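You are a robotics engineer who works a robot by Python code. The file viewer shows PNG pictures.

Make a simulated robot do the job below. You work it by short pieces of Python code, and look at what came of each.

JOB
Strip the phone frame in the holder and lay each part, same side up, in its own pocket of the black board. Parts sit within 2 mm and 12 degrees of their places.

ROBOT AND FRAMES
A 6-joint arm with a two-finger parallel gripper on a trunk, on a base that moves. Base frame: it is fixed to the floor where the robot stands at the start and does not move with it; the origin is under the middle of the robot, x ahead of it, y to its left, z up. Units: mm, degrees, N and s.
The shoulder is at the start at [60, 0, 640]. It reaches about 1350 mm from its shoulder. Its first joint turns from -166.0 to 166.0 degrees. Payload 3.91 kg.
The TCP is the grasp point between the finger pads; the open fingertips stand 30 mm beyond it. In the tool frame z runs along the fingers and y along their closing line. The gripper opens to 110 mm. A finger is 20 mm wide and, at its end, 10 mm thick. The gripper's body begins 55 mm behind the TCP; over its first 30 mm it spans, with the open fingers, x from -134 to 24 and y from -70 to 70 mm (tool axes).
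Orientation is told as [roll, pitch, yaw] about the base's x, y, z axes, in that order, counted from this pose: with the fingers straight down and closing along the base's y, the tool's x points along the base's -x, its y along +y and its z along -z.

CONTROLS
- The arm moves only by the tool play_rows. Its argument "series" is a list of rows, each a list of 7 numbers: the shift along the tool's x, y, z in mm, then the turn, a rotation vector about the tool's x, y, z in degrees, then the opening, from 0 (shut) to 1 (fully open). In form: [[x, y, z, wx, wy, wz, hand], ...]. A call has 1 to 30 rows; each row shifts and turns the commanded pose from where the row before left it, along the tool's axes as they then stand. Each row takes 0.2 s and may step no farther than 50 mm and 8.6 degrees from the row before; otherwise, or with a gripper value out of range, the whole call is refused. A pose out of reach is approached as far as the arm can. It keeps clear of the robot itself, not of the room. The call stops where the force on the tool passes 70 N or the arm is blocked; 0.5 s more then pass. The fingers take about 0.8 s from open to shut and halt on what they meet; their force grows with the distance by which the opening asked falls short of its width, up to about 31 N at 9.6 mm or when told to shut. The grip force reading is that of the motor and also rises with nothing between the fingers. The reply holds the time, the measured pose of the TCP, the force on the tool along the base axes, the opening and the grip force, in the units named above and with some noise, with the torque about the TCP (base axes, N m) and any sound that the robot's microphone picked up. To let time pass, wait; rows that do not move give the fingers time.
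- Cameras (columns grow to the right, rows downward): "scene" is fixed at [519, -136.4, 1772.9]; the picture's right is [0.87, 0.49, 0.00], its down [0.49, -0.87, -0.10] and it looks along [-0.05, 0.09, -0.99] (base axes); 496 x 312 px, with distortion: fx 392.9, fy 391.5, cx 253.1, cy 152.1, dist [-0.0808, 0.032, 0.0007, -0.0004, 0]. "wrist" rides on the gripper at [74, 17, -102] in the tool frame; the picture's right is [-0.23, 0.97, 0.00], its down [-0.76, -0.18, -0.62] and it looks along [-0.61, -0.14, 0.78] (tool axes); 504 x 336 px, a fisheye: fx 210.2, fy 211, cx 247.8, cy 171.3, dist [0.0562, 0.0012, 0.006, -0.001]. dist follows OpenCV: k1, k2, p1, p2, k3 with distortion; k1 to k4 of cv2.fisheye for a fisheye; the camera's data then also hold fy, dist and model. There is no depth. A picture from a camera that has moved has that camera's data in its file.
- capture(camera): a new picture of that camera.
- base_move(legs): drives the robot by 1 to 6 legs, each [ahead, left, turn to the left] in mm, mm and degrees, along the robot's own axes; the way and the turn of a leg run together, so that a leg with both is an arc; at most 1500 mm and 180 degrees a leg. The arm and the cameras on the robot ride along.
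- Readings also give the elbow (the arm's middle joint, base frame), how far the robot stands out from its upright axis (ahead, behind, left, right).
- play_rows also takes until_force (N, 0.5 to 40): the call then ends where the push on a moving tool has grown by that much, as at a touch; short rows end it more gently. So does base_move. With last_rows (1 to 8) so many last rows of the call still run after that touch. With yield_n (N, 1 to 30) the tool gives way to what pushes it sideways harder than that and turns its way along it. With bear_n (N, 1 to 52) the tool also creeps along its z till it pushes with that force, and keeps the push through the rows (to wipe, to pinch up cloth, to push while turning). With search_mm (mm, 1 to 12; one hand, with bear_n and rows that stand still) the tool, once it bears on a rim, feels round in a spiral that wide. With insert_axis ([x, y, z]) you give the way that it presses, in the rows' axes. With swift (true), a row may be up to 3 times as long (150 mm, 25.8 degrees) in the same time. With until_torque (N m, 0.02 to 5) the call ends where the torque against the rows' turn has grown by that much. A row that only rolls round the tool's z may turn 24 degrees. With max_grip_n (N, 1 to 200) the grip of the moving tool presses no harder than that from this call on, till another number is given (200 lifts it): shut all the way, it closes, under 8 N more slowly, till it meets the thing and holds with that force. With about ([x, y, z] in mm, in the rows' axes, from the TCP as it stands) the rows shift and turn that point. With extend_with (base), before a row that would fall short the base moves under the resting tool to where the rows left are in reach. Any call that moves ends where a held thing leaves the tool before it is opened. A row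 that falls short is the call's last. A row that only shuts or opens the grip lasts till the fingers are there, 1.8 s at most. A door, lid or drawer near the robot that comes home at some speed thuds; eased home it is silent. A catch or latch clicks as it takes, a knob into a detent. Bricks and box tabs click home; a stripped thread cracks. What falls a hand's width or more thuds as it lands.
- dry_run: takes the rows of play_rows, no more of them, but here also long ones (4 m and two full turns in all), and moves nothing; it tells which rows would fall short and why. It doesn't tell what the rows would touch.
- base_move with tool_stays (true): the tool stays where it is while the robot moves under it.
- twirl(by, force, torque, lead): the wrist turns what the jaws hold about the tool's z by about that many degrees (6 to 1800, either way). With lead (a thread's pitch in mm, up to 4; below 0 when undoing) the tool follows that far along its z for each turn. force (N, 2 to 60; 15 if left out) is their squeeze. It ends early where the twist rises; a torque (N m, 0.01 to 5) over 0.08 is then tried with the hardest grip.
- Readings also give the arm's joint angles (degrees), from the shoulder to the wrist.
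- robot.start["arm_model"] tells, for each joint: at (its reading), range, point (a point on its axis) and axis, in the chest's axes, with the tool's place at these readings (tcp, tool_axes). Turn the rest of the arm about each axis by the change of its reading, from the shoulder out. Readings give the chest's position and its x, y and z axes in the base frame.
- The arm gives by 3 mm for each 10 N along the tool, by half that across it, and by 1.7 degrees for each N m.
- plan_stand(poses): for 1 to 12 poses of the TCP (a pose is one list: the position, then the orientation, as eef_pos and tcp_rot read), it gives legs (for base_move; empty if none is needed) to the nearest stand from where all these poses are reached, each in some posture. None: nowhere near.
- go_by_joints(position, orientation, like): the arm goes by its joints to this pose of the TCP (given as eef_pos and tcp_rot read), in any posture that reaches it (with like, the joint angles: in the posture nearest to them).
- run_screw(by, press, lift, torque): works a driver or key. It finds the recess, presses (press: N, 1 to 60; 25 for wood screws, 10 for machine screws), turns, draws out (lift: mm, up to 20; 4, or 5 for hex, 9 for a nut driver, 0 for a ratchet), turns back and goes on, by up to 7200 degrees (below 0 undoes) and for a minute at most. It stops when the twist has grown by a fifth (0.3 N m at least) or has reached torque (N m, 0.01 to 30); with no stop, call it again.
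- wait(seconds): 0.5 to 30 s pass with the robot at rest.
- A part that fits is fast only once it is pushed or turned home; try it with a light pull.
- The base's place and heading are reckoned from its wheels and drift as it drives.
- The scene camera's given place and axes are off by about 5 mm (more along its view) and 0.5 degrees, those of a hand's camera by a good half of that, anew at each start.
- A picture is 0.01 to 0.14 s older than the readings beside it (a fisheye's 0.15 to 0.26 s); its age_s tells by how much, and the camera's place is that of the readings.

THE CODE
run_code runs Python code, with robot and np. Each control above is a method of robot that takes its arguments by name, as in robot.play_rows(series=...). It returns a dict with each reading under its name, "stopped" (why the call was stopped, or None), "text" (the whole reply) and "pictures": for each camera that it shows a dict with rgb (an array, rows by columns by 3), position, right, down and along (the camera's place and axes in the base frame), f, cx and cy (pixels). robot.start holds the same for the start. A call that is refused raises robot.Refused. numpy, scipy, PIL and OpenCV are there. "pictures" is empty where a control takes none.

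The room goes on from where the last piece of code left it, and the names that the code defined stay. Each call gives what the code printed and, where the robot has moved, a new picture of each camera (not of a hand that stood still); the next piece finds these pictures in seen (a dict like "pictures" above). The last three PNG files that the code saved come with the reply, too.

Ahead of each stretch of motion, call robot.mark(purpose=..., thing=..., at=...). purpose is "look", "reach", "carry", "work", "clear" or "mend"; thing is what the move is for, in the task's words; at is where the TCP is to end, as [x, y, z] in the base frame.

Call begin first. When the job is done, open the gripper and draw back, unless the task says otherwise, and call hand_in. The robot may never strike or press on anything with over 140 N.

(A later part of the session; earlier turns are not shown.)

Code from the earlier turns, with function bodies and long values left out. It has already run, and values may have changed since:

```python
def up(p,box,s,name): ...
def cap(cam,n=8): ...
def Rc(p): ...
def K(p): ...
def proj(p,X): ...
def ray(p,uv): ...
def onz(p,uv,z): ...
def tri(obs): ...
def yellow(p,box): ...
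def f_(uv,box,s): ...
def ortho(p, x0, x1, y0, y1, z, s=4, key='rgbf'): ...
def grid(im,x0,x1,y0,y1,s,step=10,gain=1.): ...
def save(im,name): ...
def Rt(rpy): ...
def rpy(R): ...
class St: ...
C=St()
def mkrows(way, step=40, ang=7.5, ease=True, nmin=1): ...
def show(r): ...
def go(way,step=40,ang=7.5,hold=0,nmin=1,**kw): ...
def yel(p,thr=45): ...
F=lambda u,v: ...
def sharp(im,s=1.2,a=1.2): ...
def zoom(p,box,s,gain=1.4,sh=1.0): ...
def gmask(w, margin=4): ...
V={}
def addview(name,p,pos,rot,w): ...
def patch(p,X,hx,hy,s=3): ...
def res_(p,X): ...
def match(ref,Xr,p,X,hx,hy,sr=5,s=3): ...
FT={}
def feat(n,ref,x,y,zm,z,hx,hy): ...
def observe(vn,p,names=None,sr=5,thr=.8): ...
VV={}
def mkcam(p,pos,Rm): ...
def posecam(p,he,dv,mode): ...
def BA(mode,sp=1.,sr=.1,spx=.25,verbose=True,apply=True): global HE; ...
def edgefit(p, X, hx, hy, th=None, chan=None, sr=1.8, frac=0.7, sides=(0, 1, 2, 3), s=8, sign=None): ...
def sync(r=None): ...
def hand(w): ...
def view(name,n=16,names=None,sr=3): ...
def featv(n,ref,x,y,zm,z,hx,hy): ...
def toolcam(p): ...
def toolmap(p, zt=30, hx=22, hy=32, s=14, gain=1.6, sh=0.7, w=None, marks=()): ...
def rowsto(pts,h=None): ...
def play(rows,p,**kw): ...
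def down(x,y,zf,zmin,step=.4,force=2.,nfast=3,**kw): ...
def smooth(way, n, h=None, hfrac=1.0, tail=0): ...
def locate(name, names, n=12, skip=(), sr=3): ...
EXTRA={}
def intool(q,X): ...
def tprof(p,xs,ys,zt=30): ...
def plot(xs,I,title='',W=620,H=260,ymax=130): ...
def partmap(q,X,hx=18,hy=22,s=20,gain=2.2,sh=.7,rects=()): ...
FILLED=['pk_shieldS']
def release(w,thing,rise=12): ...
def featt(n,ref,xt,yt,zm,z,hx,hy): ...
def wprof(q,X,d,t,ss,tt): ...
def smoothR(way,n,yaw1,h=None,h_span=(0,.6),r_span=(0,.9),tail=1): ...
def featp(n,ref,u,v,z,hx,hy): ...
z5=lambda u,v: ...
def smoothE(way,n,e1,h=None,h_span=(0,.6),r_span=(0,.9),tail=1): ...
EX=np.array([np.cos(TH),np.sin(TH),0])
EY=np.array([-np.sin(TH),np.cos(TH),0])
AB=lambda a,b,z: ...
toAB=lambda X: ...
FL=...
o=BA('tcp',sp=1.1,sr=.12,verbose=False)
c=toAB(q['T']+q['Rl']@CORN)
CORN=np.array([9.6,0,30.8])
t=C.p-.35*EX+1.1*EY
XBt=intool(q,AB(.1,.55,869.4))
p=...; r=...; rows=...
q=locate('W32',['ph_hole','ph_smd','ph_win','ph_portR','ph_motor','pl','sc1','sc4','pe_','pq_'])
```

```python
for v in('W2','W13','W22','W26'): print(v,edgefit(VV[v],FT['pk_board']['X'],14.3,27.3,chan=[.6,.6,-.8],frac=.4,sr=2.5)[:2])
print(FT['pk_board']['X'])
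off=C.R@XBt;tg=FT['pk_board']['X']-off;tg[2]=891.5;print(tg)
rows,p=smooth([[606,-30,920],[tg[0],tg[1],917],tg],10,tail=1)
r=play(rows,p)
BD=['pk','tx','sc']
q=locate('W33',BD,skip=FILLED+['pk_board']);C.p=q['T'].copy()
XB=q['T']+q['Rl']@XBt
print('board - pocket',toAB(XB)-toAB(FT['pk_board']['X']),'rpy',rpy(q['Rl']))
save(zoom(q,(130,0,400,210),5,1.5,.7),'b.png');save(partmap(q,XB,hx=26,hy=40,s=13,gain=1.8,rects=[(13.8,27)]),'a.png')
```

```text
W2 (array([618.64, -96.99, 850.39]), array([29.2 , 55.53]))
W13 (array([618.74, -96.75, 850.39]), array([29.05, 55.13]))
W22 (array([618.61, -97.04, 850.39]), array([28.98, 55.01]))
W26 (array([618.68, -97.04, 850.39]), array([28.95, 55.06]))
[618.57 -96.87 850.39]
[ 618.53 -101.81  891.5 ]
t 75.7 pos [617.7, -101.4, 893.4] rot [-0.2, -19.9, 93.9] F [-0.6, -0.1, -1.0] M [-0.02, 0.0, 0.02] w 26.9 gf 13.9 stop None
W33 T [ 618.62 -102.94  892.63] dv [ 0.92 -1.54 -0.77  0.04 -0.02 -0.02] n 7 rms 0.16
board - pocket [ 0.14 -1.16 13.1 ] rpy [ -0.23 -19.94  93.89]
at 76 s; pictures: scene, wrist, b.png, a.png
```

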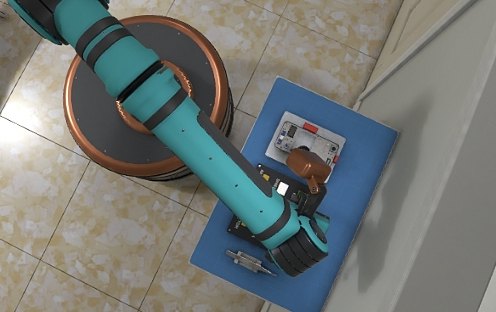

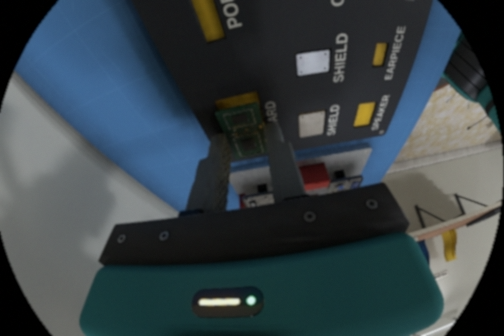

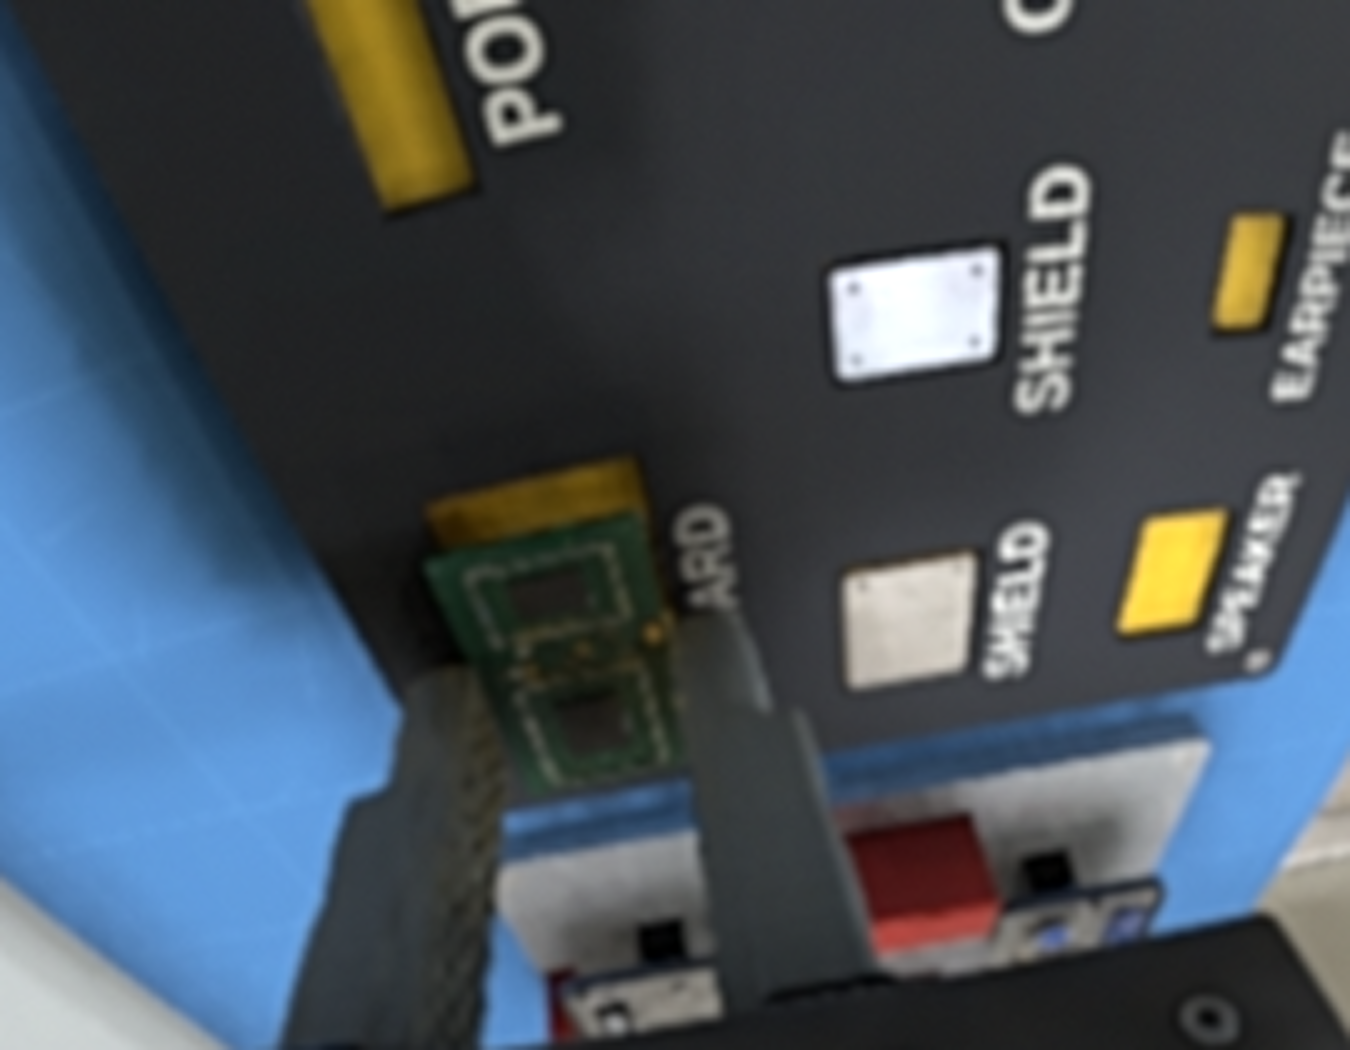

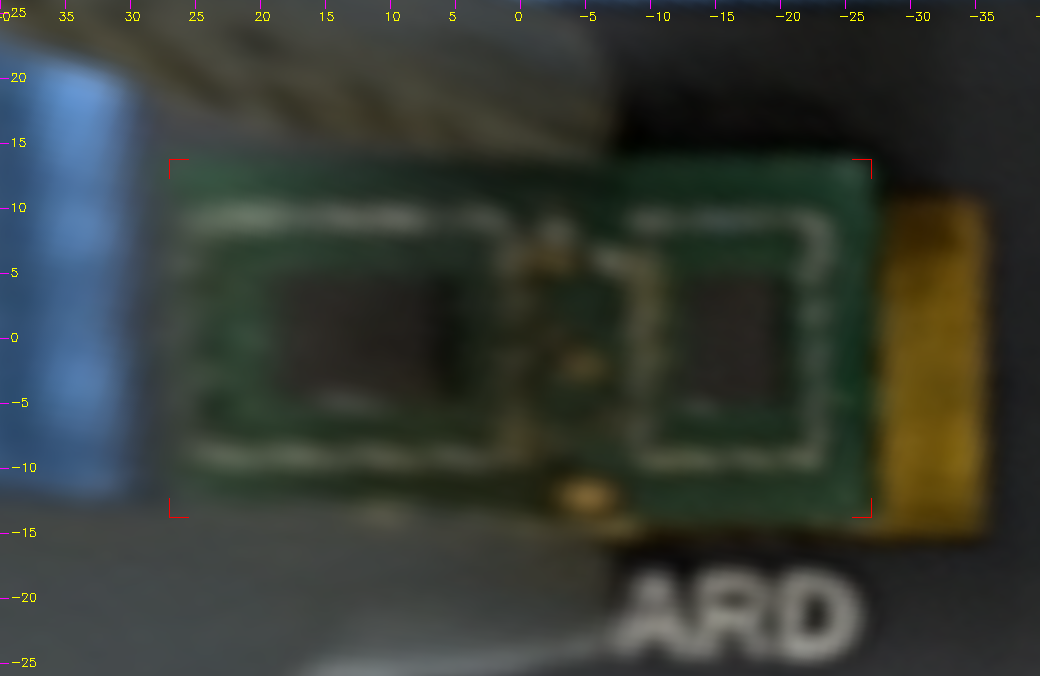

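```python
t=C.p-.1*EX+1.2*EY
r=down(t[0],t[1],886.3,881,step=.4,nfast=3,force=2.2)
q=locate('W34',BD,skip=FILLED+['pk_board']);C.p=q['T'].copy()
XB=q['T']+q['Rl']@XBt
print('board - pocket',toAB(XB)-toAB(FT['pk_board']['X']),'rpy',rpy(q['Rl']),'corner z',(q['T']+q['Rl']@CORN)[2])
save(partmap(q,XB,hx=26,hy=40,s=13,gain=1.8,rects=[(13.8,27)]),'a.png')
```

```text
t 78.5 pos [620.9, -98.5, 884.9] rot [-0.2, -19.9, 93.9] F [0.7, -0.1, 1.0] M [0.0, 0.0, -0.02] w 26.9 gf 13.3 stop stopped in row 11: the force on the tool changed by as much as was asked; the commanded pose now lies on the row's line, as far along as the tool got
W34 T [619.41 -99.67 885.  ] dv [-1.49 -1.17  0.1   0.04  0.03 -0.  ] n 7 rms 0.14
board - pocket [1.13 2.05 5.47] rpy [ -0.17 -19.94  93.89] corner z 852.7775415933886
at 78 s; pictures: scene, wrist, a.png
```

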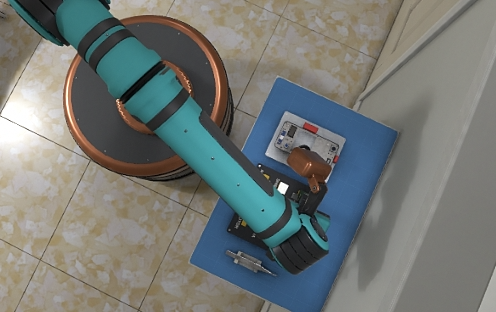

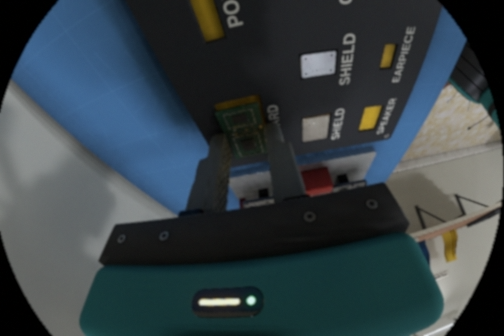

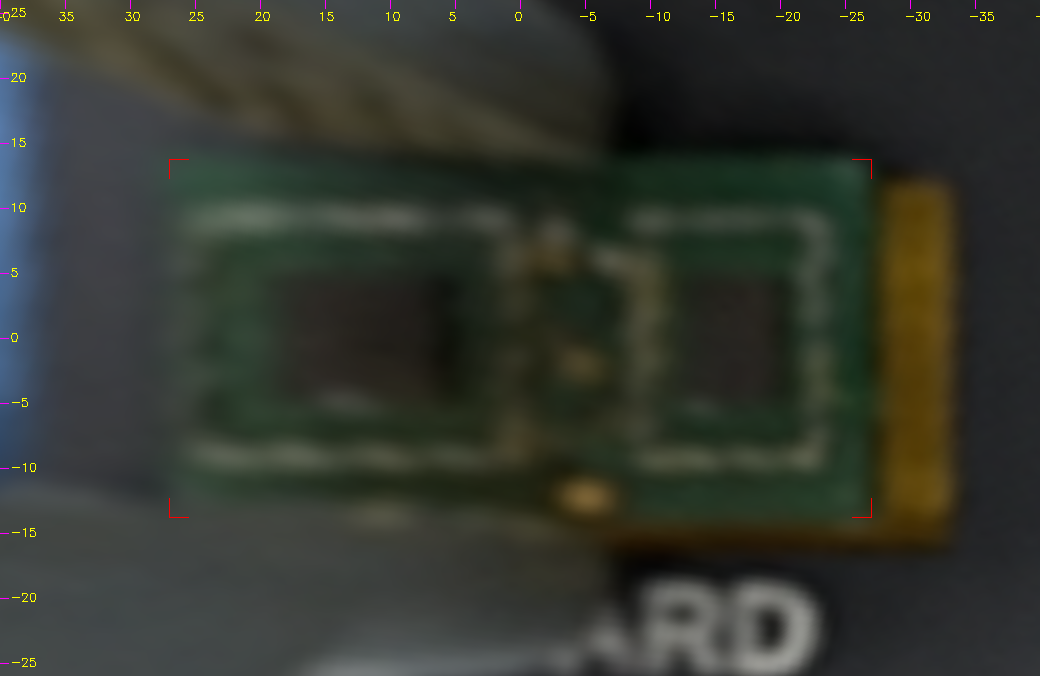

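```python
def nudge(da,db,up=.4,n=3,hold=2):
    d=da*EX+db*EY
    pts=[C.p+d*(i+1)/n+[0,0,up] for i in range(n)]+[C.p+d]*hold
    rows,p=rowsto(pts);return play(rows,p)
r=nudge(-1.0,-1.9)
q=locate('W35',BD,skip=FILLED+['pk_board']);C.p=q['T'].copy()
XB=q['T']+q['Rl']@XBt
print('board - pocket',toAB(XB)-toAB(FT['pk_board']['X']),'rpy',rpy(q['Rl']),'corner z',(q['T']+q['Rl']@CORN)[2])
save(partmap(q,XB,hx=26,hy=40,s=13,gain=1.8,rects=[(13.8,27)]),'a.png')
```

```text
t 79.5 pos [618.4, -100.2, 885.1] rot [-0.2, -19.9, 93.9] F [-0.2, 0.2, -1.0] M [0.01, 0.0, -0.03] w 26.9 gf 13.9 stop None
W35 T [ 618.01 -101.58  885.12] dv [-0.39 -1.38  0.02  0.04 -0.   -0.04] n 7 rms 0.16
board - pocket [-0.39  0.24  5.59] rpy [ -0.2  -19.94  93.86] corner z 852.8918615980831
at 80 s; pictures: scene, wrist, a.png
```

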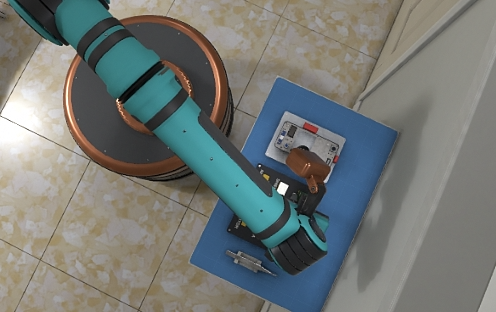

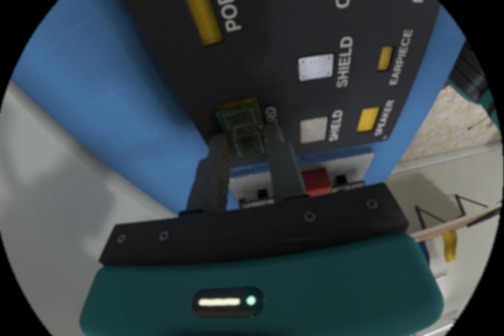

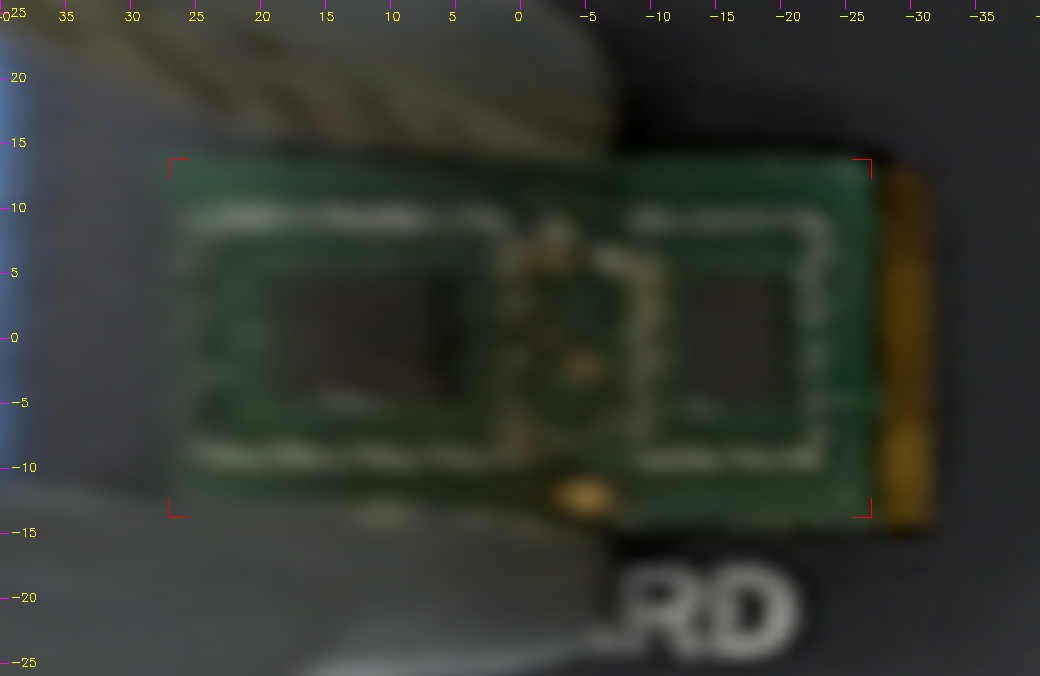

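```python
r=release(31.5,'logic board')
FILLED.append('pk_board')
q=locate('W36',BD,skip=FILLED);C.p=q['T'].copy()
save(partmap(q,FT['pk_board']['X']+[0,0,1.2],hx=24,hy=38,s=15,gain=2,rects=[(13.8,27)]),'a.png')
```

```text
t 81.3 pos [617.7, -99.1, 895.9] rot [-0.2, -20.0, 93.8] F [-0.5, 0.2, -0.5] M [0.02, 0.01, 0.0] w 31.2 gf 0.2 stop None
W36 T [ 618.   -101.15  895.65] dv [ 0.3  -2.05 -0.25  0.03 -0.01 -0.  ] n 7 rms 0.2
at 81 s; pictures: scene, wrist, a.png
```

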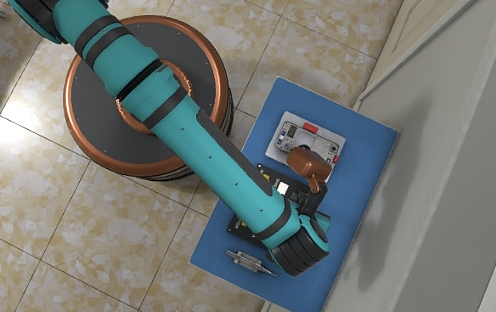

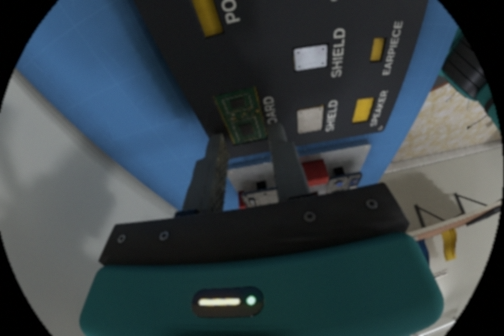

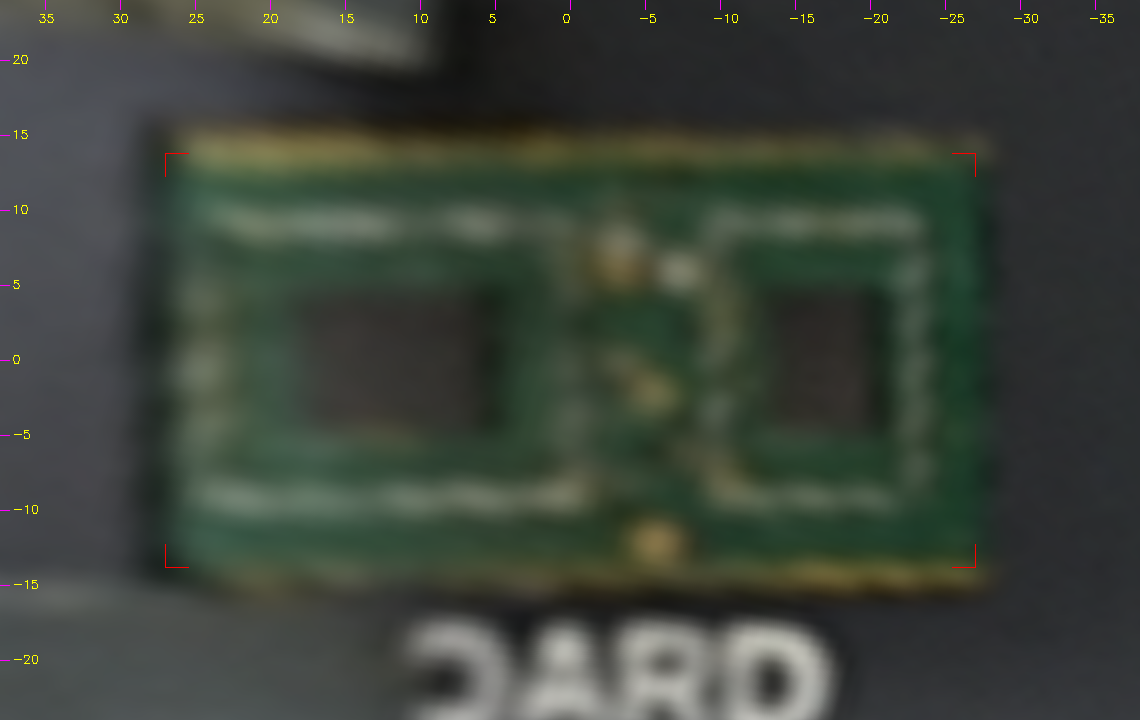

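```python
tg=AB(25.9,19.8,906.5)
robot.mark(purpose='reach',thing='camera module in the phone frame',at=[float(tg[0]),float(tg[1]),899.3])
rows,p,R=smoothE([[619,-85,922],[tg[0],tg[1],926],tg],11,[0,0,94],h=hand(17.3),h_span=(0.1,.7),r_span=(0.0,.85))
r=play(rows,p);C.R=R
FP=['ph_hole','ph_smd','ph_win','ph_portR','ph_motor','pl','pn_','pe_','sc1','sc4','pq_']
q=locate('W37',FP);C.p=q['T'].copy()
print(toAB(q['T']),'lens in tool',intool(q,FT['pc_lens']['X']),rpy(q['Rl']))
save(toolmap(q,q['T'][2]-871.2,hx=24,hy=26,s=18,gain=2),'a.png');save(zoom(q,(170,40,420,210),5,1.3,.7),'b.png')
```

```text
t 83.9 pos [624.3, 52.6, 908.3] rot [-0.3, 0.2, 93.8] F [0.2, 1.1, 0.2] M [0.01, 0.04, -0.05] w 17.1 gf 0.0 stop None
W37 T [624.22  51.55 908.46] dv [-0.08 -1.05  0.16 -0.04  0.06 -0.01] n 14 rms 0.15
[ 25.66  19.81 908.46] lens in tool [ 0.19 -0.17 36.48] [-0.24  0.23 93.8 ]
at 84 s; pictures: scene, wrist, a.png, b.png
```

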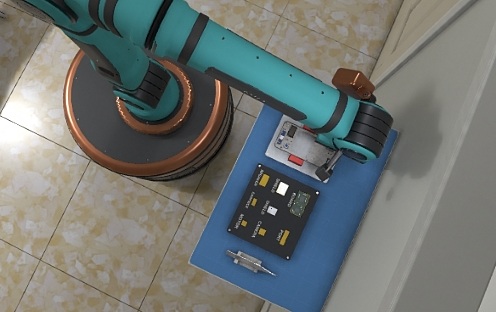

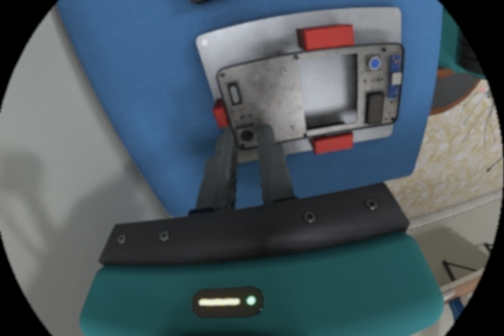

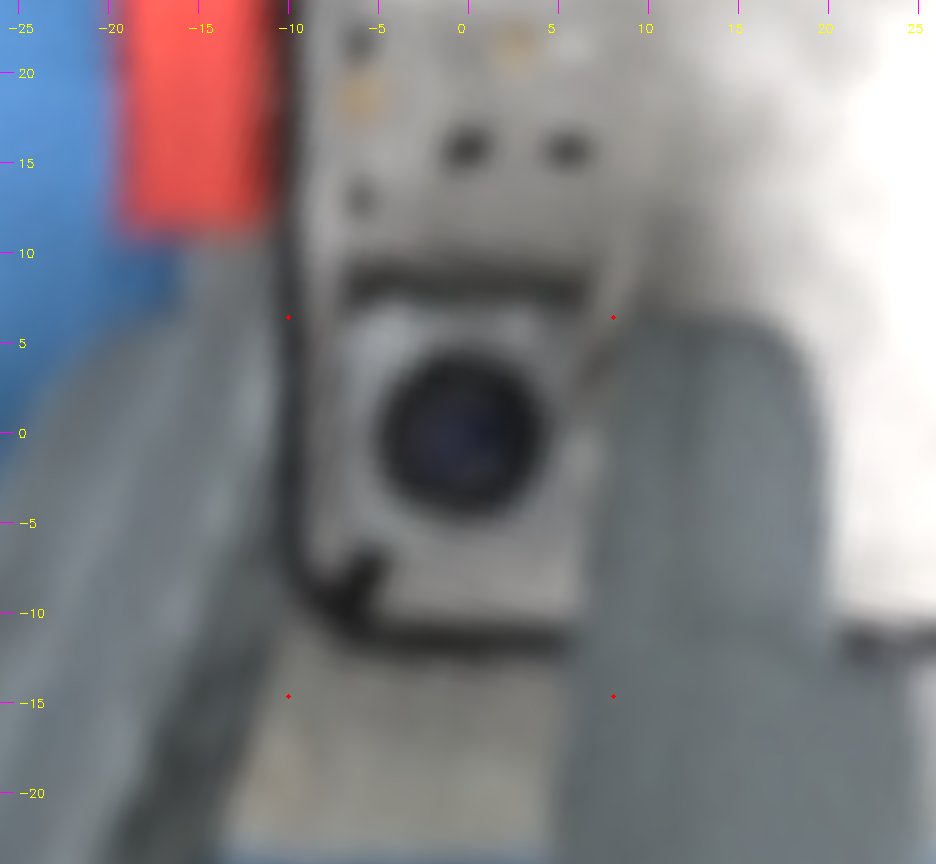

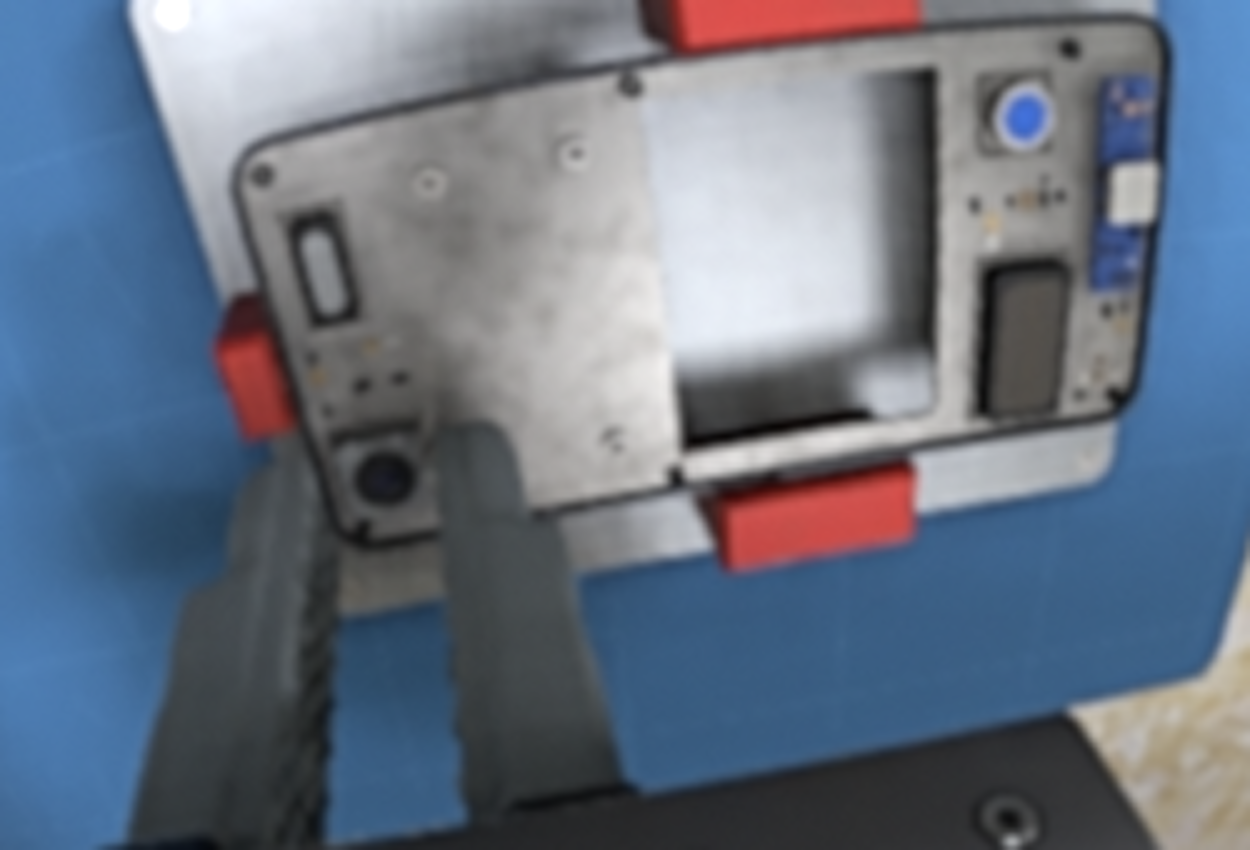

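```python
t=AB(25.8,17.6,0)
r=down(t[0],t[1],901.5,895.5,step=.4,nfast=3,force=2.5)
q=locate('W38',FP);C.p=q['T'].copy()
print(toAB(q['T']),'lens in tool',intool(q,FT['pc_lens']['X']),rpy(q['Rl']))
save(toolmap(q,q['T'][2]-871.2,hx=24,hy=26,s=18,gain=2),'a.png')
```

```text
t 86.5 pos [625.1, 50.2, 900.3] rot [-0.1, 0.1, 93.8] F [-0.5, -0.3, 1.1] M [0.03, 0.06, 0.0] w 16.9 gf 0.0 stop stopped in row 11: the force on the tool changed by as much as was asked; the commanded pose now lies on the row's line, as far along as the tool got
W38 T [624.45  50.71 898.95] dv [-0.65  0.51 -1.35 -0.03 -0.05  0.05] n 14 rms 0.2
[ 25.84  18.96 898.95] lens in tool [-0.58 -0.07 26.96] [-0.15  0.13 93.85]
at 87 s; pictures: scene, wrist, a.png
```

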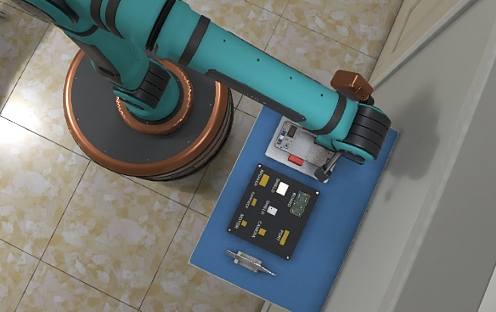

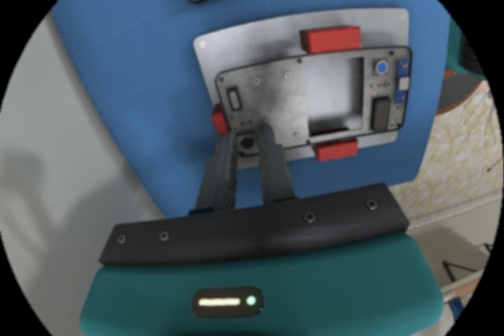

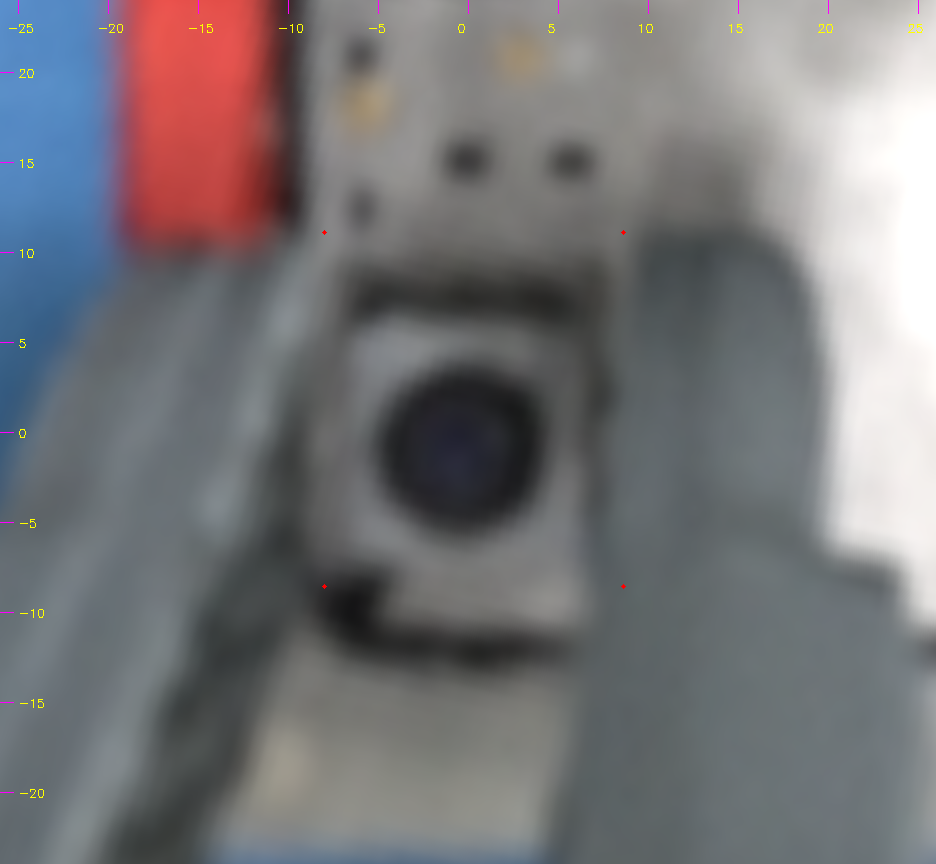

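```python
def pull(thing,at,wlo,whi,n=13,da=0.,names=FP,vn='Wg'):
    rows,p=rowsto([C.p+da*EX],0.0)
    r=play(rows,p,max_grip_n=n)
    q=locate(vn,names);C.p=q['T'].copy()
    if wlo<r['width']<whi:
        robot.mark(purpose='carry',thing=thing,at=at)
        rows,p=rowsto([C.p+[0,0,dz] for dz in(.7,1.5,2.5,3.7,5.5,8,11,14)])
        r=play(rows,p)
    q2=locate(vn+'u',names);C.p=q2['T'].copy()
    return q,q2
qg,q=pull('camera module to its CAMERA pocket',[573.8,-196.4,884],11.5,13.5,vn='W39')
XCt=intool(qg,FT['pc_lens']['X']);print(XCt)
save(np.hstack([toolmap(x,27.8,hx=18,hy=18,s=18,gain=2) for x in(qg,q)]),'a.png')
```

```text
t 88.0 pos [625.3, 50.1, 900.3] rot [0.1, 0.1, 93.7] F [-0.3, 1.3, 0.7] M [0.01, -0.01, 0.02] w 12.0 gf 11.5 stop None
W39 T [624.62  50.45 899.11] dv [-0.68  0.35 -1.19  0.01  0.    0.08] n 14 rms 0.23
t 90.0 pos [623.8, 49.3, 913.2] rot [0.0, 0.2, 93.7] F [0.0, -0.1, 0.8] M [0.0, -0.01, -0.01] w 12.0 gf 11.0 stop None
   heard: pop
W39u T [624.81  50.4  911.47] dv [ 1.01  1.1  -1.73  0.03 -0.04  0.04] n 13 rms 0.19
[-0.83 -0.04 27.13]
at 90 s; pictures: scene, wrist, a.png
```

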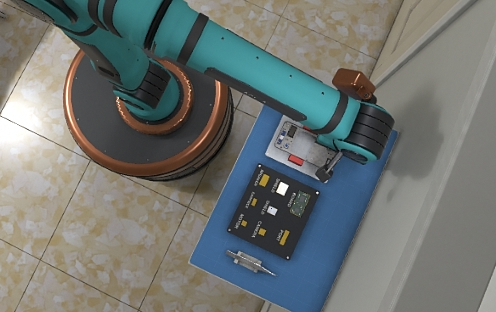

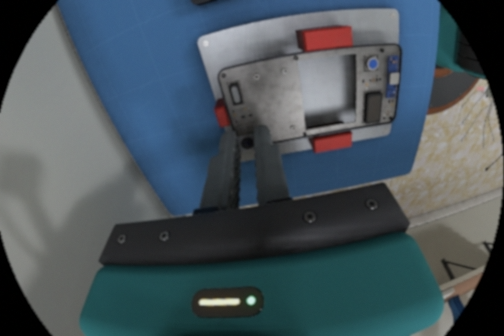

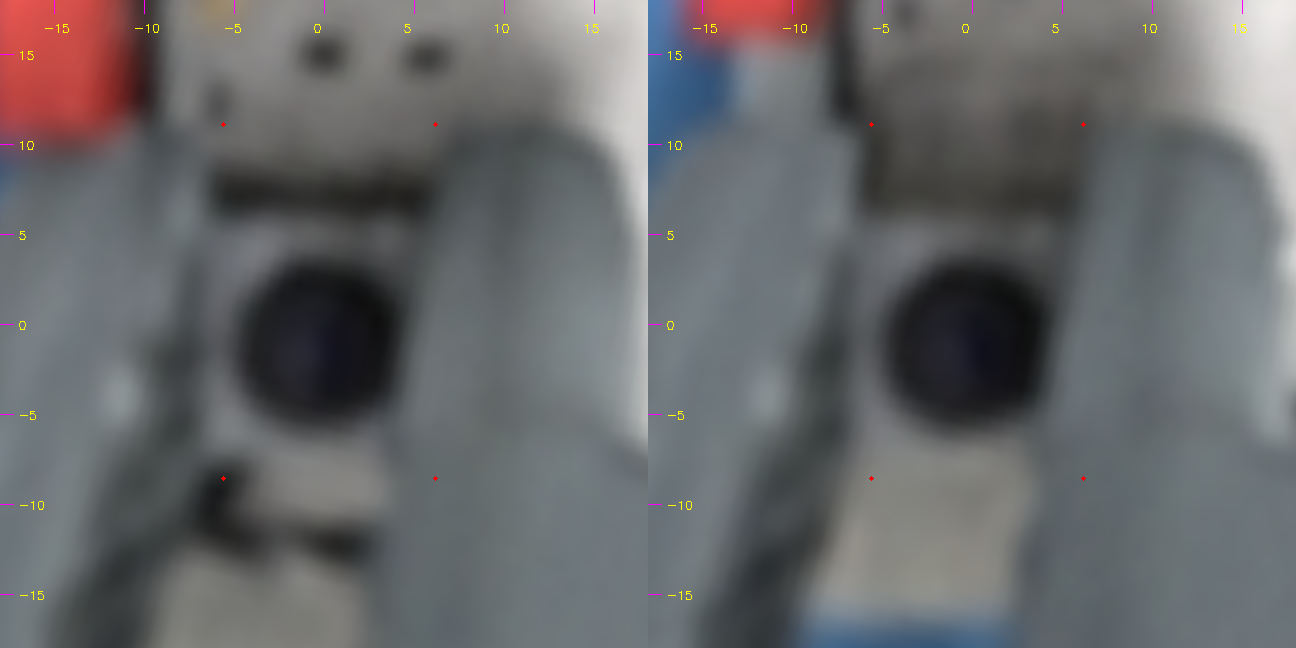

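```python
PK={}
for n,(hx,hy) in dict(port=(4.8,17.4),speaker=(7.5,13.4),earpiece=(4,8.4),camera=(7,7),motor=(5.5,5.5)).items():
    cs=[]
    for v in ['W7','W8','W9','W13','W22','W26']:
        X=FT['pk_'+n]['X'];uv=proj(VV[v],[X+sx*(hx+2)*EX+sy*(hy+2)*EY for sx in(-1,1) for sy in(-1,1)]).round().astype(int)
        if (uv>=0).all() and (uv[:,0]<504).all() and (uv[:,1]<336).all() and VV[v]['mask'][uv[:,1],uv[:,0]].all():
            c,s,a=edgefit(VV[v],X,hx,hy,chan=[.6,.6,-.8],frac=.55,sr=2.2);cs.append(c);print(n,v,c,s)
    PK[n]=np.median(cs,0)
print(PK)
tg=PK['camera']-C.R@XCt;tg[2]=889
rows,p=smooth([[612,-30,921],[tg[0],tg[1],918],tg],13,tail=2)
r=play(rows,p)
q=locate('W40',BD,skip=FILLED+['pk_camera']);C.p=q['T'].copy()
print('part - pocket',toAB(q['T']+q['Rl']@XCt)-toAB(PK['camera']))
save(toolmap(q,27.8,hx=18,hy=18,s=18,gain=2.5),'a.png')
```

```text
port W7 [ 624.17 -182.7   850.45] [ 9.79 35.12]
port W8 [ 624.15 -182.7   850.45] [ 9.8  35.15]
port W9 [ 624.17 -182.72  850.45] [ 9.83 35.17]
port W13 [ 624.26 -182.69  850.45] [ 9.79 35.27]
port W22 [ 624.24 -183.05  850.45] [10.07 34.62]
port W26 [ 624.34 -182.95  850.45] [10.06 34.62]
speaker W22 [519.62 -89.47 850.4 ] [15.41 26.72]
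speaker W26 [519.65 -89.52 850.4 ] [15.37 26.66]
earpiece W7 [ 523.29 -145.18  850.4 ] [ 8.27 16.8 ]
earpiece W8 [ 523.21 -145.11  850.4 ] [ 8.19 16.56]
earpiece W9 [ 523.21 -145.13  850.4 ] [ 8.35 16.61]
earpiece W13 [ 523.15 -145.16  850.4 ] [ 8.15 17.08]
earpiece W22 [ 523.24 -145.58  850.4 ] [ 8.58 16.24]
earpiece W26 [ 523.33 -145.45  850.4 ] [ 8.55 16.02]
camera W7 [ 572.71 -196.05  850.4 ] [14.16 14.15]
camera W8 [ 572.7  -196.01  850.4 ] [14.14 14.13]
camera W9 [ 572.72 -196.09  850.4 ] [14.23 14.26]
camera W22 [ 572.81 -196.36  850.4 ] [14.41 13.49]
camera W26 [ 572.88 -196.36  850.4 ] [14.35 13.48]
motor W7 [ 526.76 -199.05  850.42] [11.17 11.12]
motor W8 [ 526.7  -199.08  850.42] [11.14 11.1 ]
motor W9 [ 526.7  -199.12  850.42] [11.15 11.11]
motor W22 [ 526.86 -199.38  850.42] [11.35 10.41]
motor W26 [ 527.02 -199.38  850.42] [11.43 10.39]
{'port': array([ 624.21, -182.71,  850.45]), 'speaker': array([519.64, -89.49, 850.4 ]), 'earpiece': array([ 523.23, -145.17,  850.4 ]), 'camera': array([ 572.72, -196.09,  850.4 ]), 'motor': array([ 526.76, -199.12,  850.42])}
t 93.4 pos [572.5, -198.2, 890.9] rot [-0.1, 0.2, 94.0] F [0.4, -0.2, 0.8] M [-0.01, -0.01, 0.0] w 12.0 gf 10.7 stop None
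W40 T [ 572.16 -198.17  890.49] dv [-0.34  0.03 -0.41  0.02  0.05 -0.05] n 4 rms 0.09
part - pocket [-0.64 -1.29 12.96]
at 93 s; pictures: scene, wrist, a.png
```

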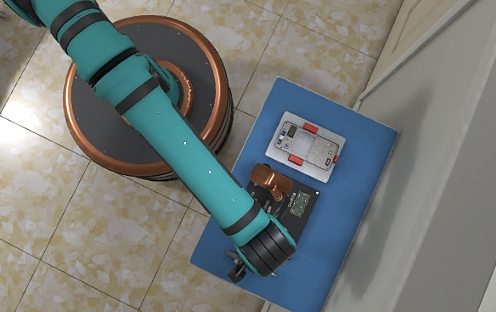

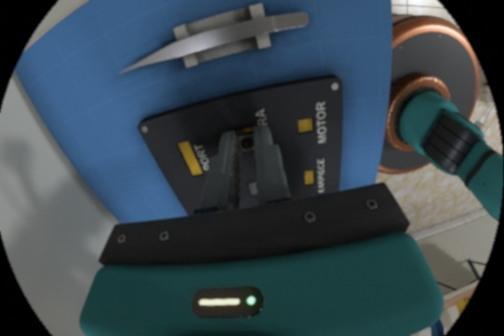

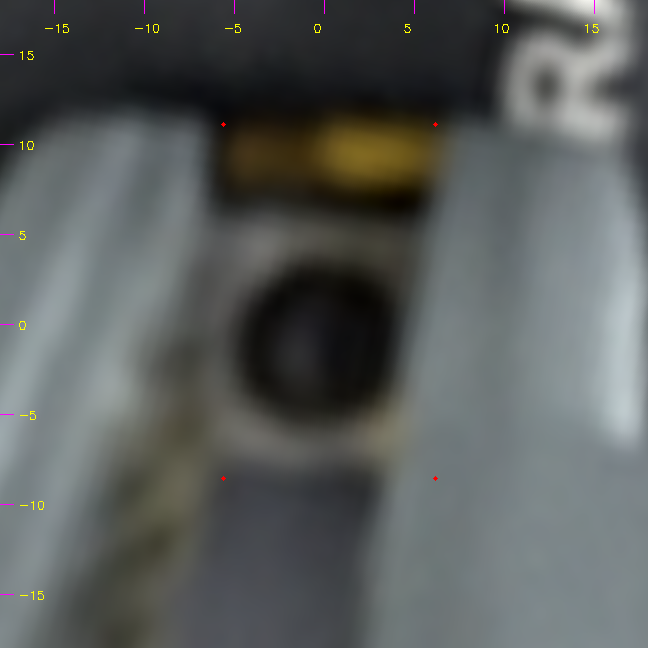

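```python
zt=FT['tx_motor']['X'][2]
def letters(ref,base,hl,n,tag,hx=4.5):
    X0=FT[base]['X']
    for i,bb in enumerate(np.linspace(-hl,hl,n)):
        X=X0+bb*EY;X[2]=zt;q=VV[ref];uv=proj(q,X)
        _,m=patch(q,X,hx,5)
        if m.mean()>.98: FT['tl_%s%d'%(tag,i)]=dict(ref=ref,uv=uv,X=X,hx=hx,hy=5)
letters('W7','tx_camera',15,4,'c');letters('W7','tx_motor',13,3,'m');letters('W7','tx_port',9,3,'p',4.0);letters('W7','tx_earpiece',15,4,'e');letters('W13','tx_shieldS',14,3,'s');letters('W13','tx_speaker',14,3,'k')
print([n for n in FT if n.startswith('tl')])
BD=['pk','tx','sc','tl']
q=locate('W40',BD,skip=FILLED+['pk_camera']);C.p=q['T'].copy()
d=toAB(q['T']+q['Rl']@XCt)-toAB(PK['camera']);print('part - pocket',d)
t=C.p-d[0]*.9*EX-d[1]*.7*EY
r=down(t[0],t[1],886.3,880,step=.4,nfast=3,force=2.2)
q=locate('W41',BD,skip=FILLED+['pk_camera']);C.p=q['T'].copy()
d=toAB(q['T']+q['Rl']@XCt)-toAB(PK['camera']);print('part - pocket',d)
save(toolmap(q,27.8,hx=18,hy=18,s=18,gain=2.5),'a.png')
```

```text
['tl_c0', 'tl_c1', 'tl_c2', 'tl_c3', 'tl_m0', 'tl_m1', 'tl_m2', 'tl_p0', 'tl_p1', 'tl_p2', 'tl_e0', 'tl_e1', 'tl_e2', 'tl_e3', 'tl_s0', 'tl_s1', 'tl_s2', 'tl_k0', 'tl_k1', 'tl_k2']
W40 T [ 572.14 -198.1   890.45] dv [-0.36  0.1  -0.45 -0.01  0.02 -0.11] n 12 rms 0.1
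part - pocket [-0.64 -1.23 12.92]
t 97.0 pos [573.3, -195.6, 884.3] rot [-0.1, 0.2, 94.0] F [1.3, 0.2, 0.9] M [-0.02, 0.01, 0.0] w 12.0 gf 11.2 stop stopped in row 16: the force on the tool changed by as much as was asked; the commanded pose now lies on the row's line, as far along as the tool got
W41 T [ 572.63 -196.82  883.21] dv [-0.67 -1.22 -1.09  0.08  0.1  -0.13] n 10 rms 0.16
part - pocket [-0.09  0.05  5.68]
at 97 s; pictures: scene, wrist, a.png
```

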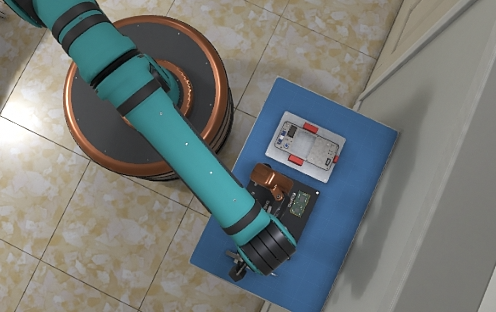

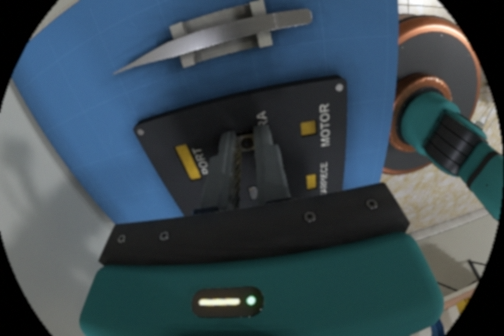

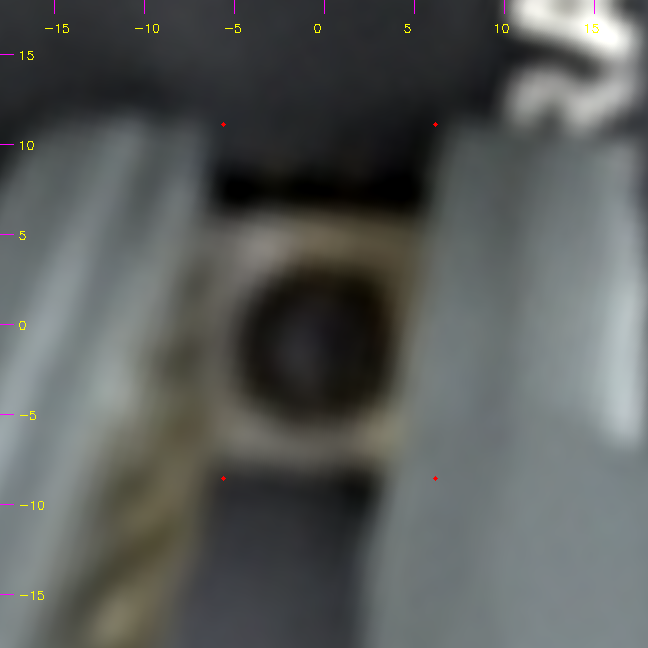

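```python
r=release(16.5,'camera module')
FILLED.append('pk_camera')
q=locate('W42',BD,skip=FILLED);C.p=q['T'].copy()
save(partmap(q,PK['camera']+[0,0,5],hx=16,hy=18,s=20,gain=2.6,rects=[(6.5,6.5)]),'a.png')
save(np.hstack([partmap(VV[v],AB(24,-14,869.7),hx=22,hy=22,s=14,gain=1.7) for v in('W39u','W37')]),'b.png')
```

```text
t 98.6 pos [573.1, -195.5, 894.6] rot [0.0, 0.1, 94.0] F [0.7, -0.5, 0.1] M [0.0, 0.01, -0.01] w 16.1 gf 0.1 stop None
W42 T [ 572.77 -196.05  893.54] dv [-0.33 -0.55 -1.06  0.05  0.08 -0.11] n 14 rms 0.15
at 99 s; pictures: scene, wrist, a.png, b.png
```

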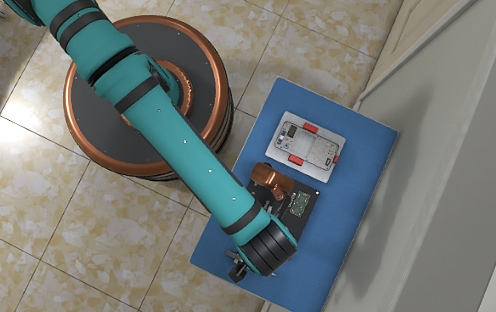

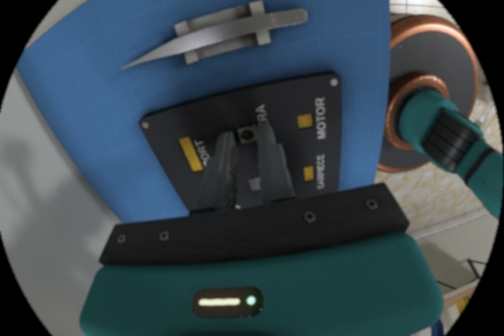

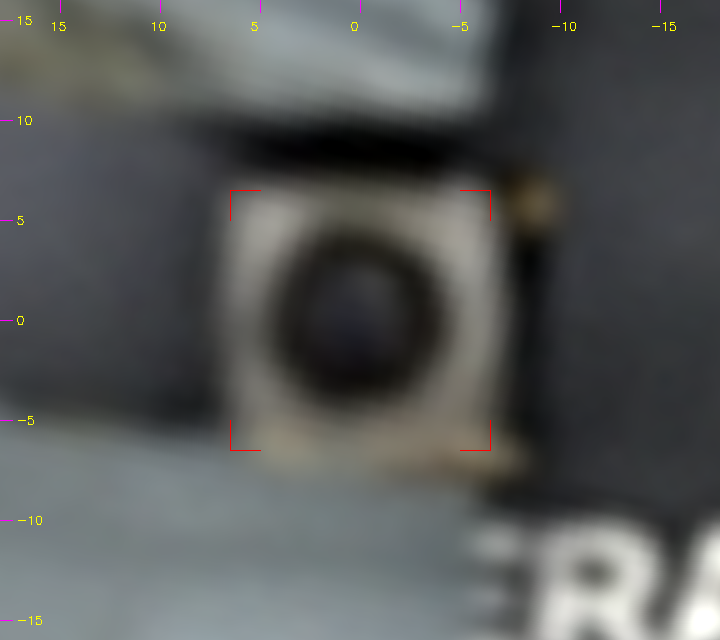

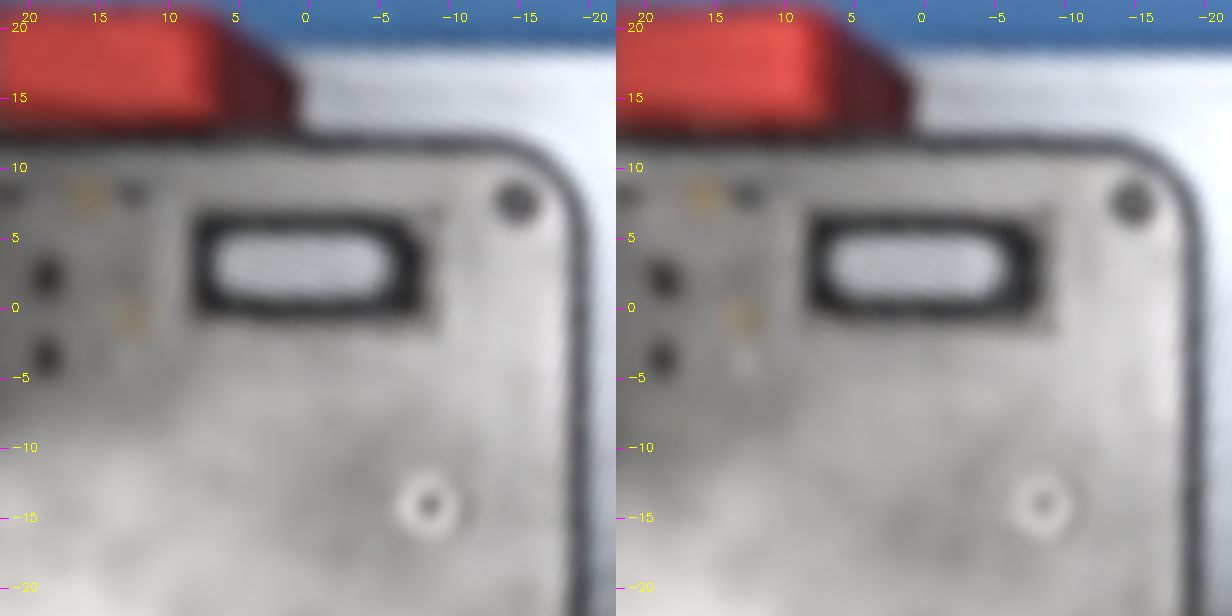

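```python
TIP=np.array([0,0,30.8]);RE=Rt([-4,0,94]);print(RE[:,2],RE[:,1])
tg=AB(27.0,-9.8,874.5)-RE@TIP
robot.mark(purpose='reach',thing='earpiece in the phone frame',at=[float(tg[0]),float(tg[1]),898.3])
C.R=Rt([0,.1,94])
rows,p,R=smoothE([[578,-175,922],[tg[0],tg[1],928],tg],13,[-4,0,94],h=hand(10.5),h_span=(0.1,.6),r_span=(0.0,.8),tail=2)
r=play(rows,p);C.R=R
FP=['ph_hole','ph_smd','ph_win','ph_portR','ph_motor','pl','pn_','sc1','sc4','pq_']
q=locate('W43',FP);C.p=q['T'].copy()
print('tip',toAB(q['T']+q['Rl']@TIP),'mesh in tool',intool(q,FT['pe_mesh']['X']),rpy(q['Rl']))
save(toolmap(q,intool(q,FT['pe_mesh']['X'])[2],hx=22,hy=24,s=18,gain=2),'a.png')
```

```text
[ 0.07  0.   -1.  ] [-1.   -0.07 -0.07]
t 101.6 pos [625.3, 23.3, 907.1] rot [-4.1, 0.0, 93.7] F [0.1, 0.7, -0.3] M [-0.01, 0.0, 0.02] w 10.7 gf 0.1 stop None
W43 T [625.25  23.28 907.45] dv [-0.05 -0.02  0.35 -0.14 -0.07  0.03] n 14 rms 0.18
tip [ 26.95  -8.56 876.73] mesh in tool [ 5.12  0.56 37.62] [-4.16  0.15 93.73]
at 102 s; pictures: scene, wrist, a.png
```

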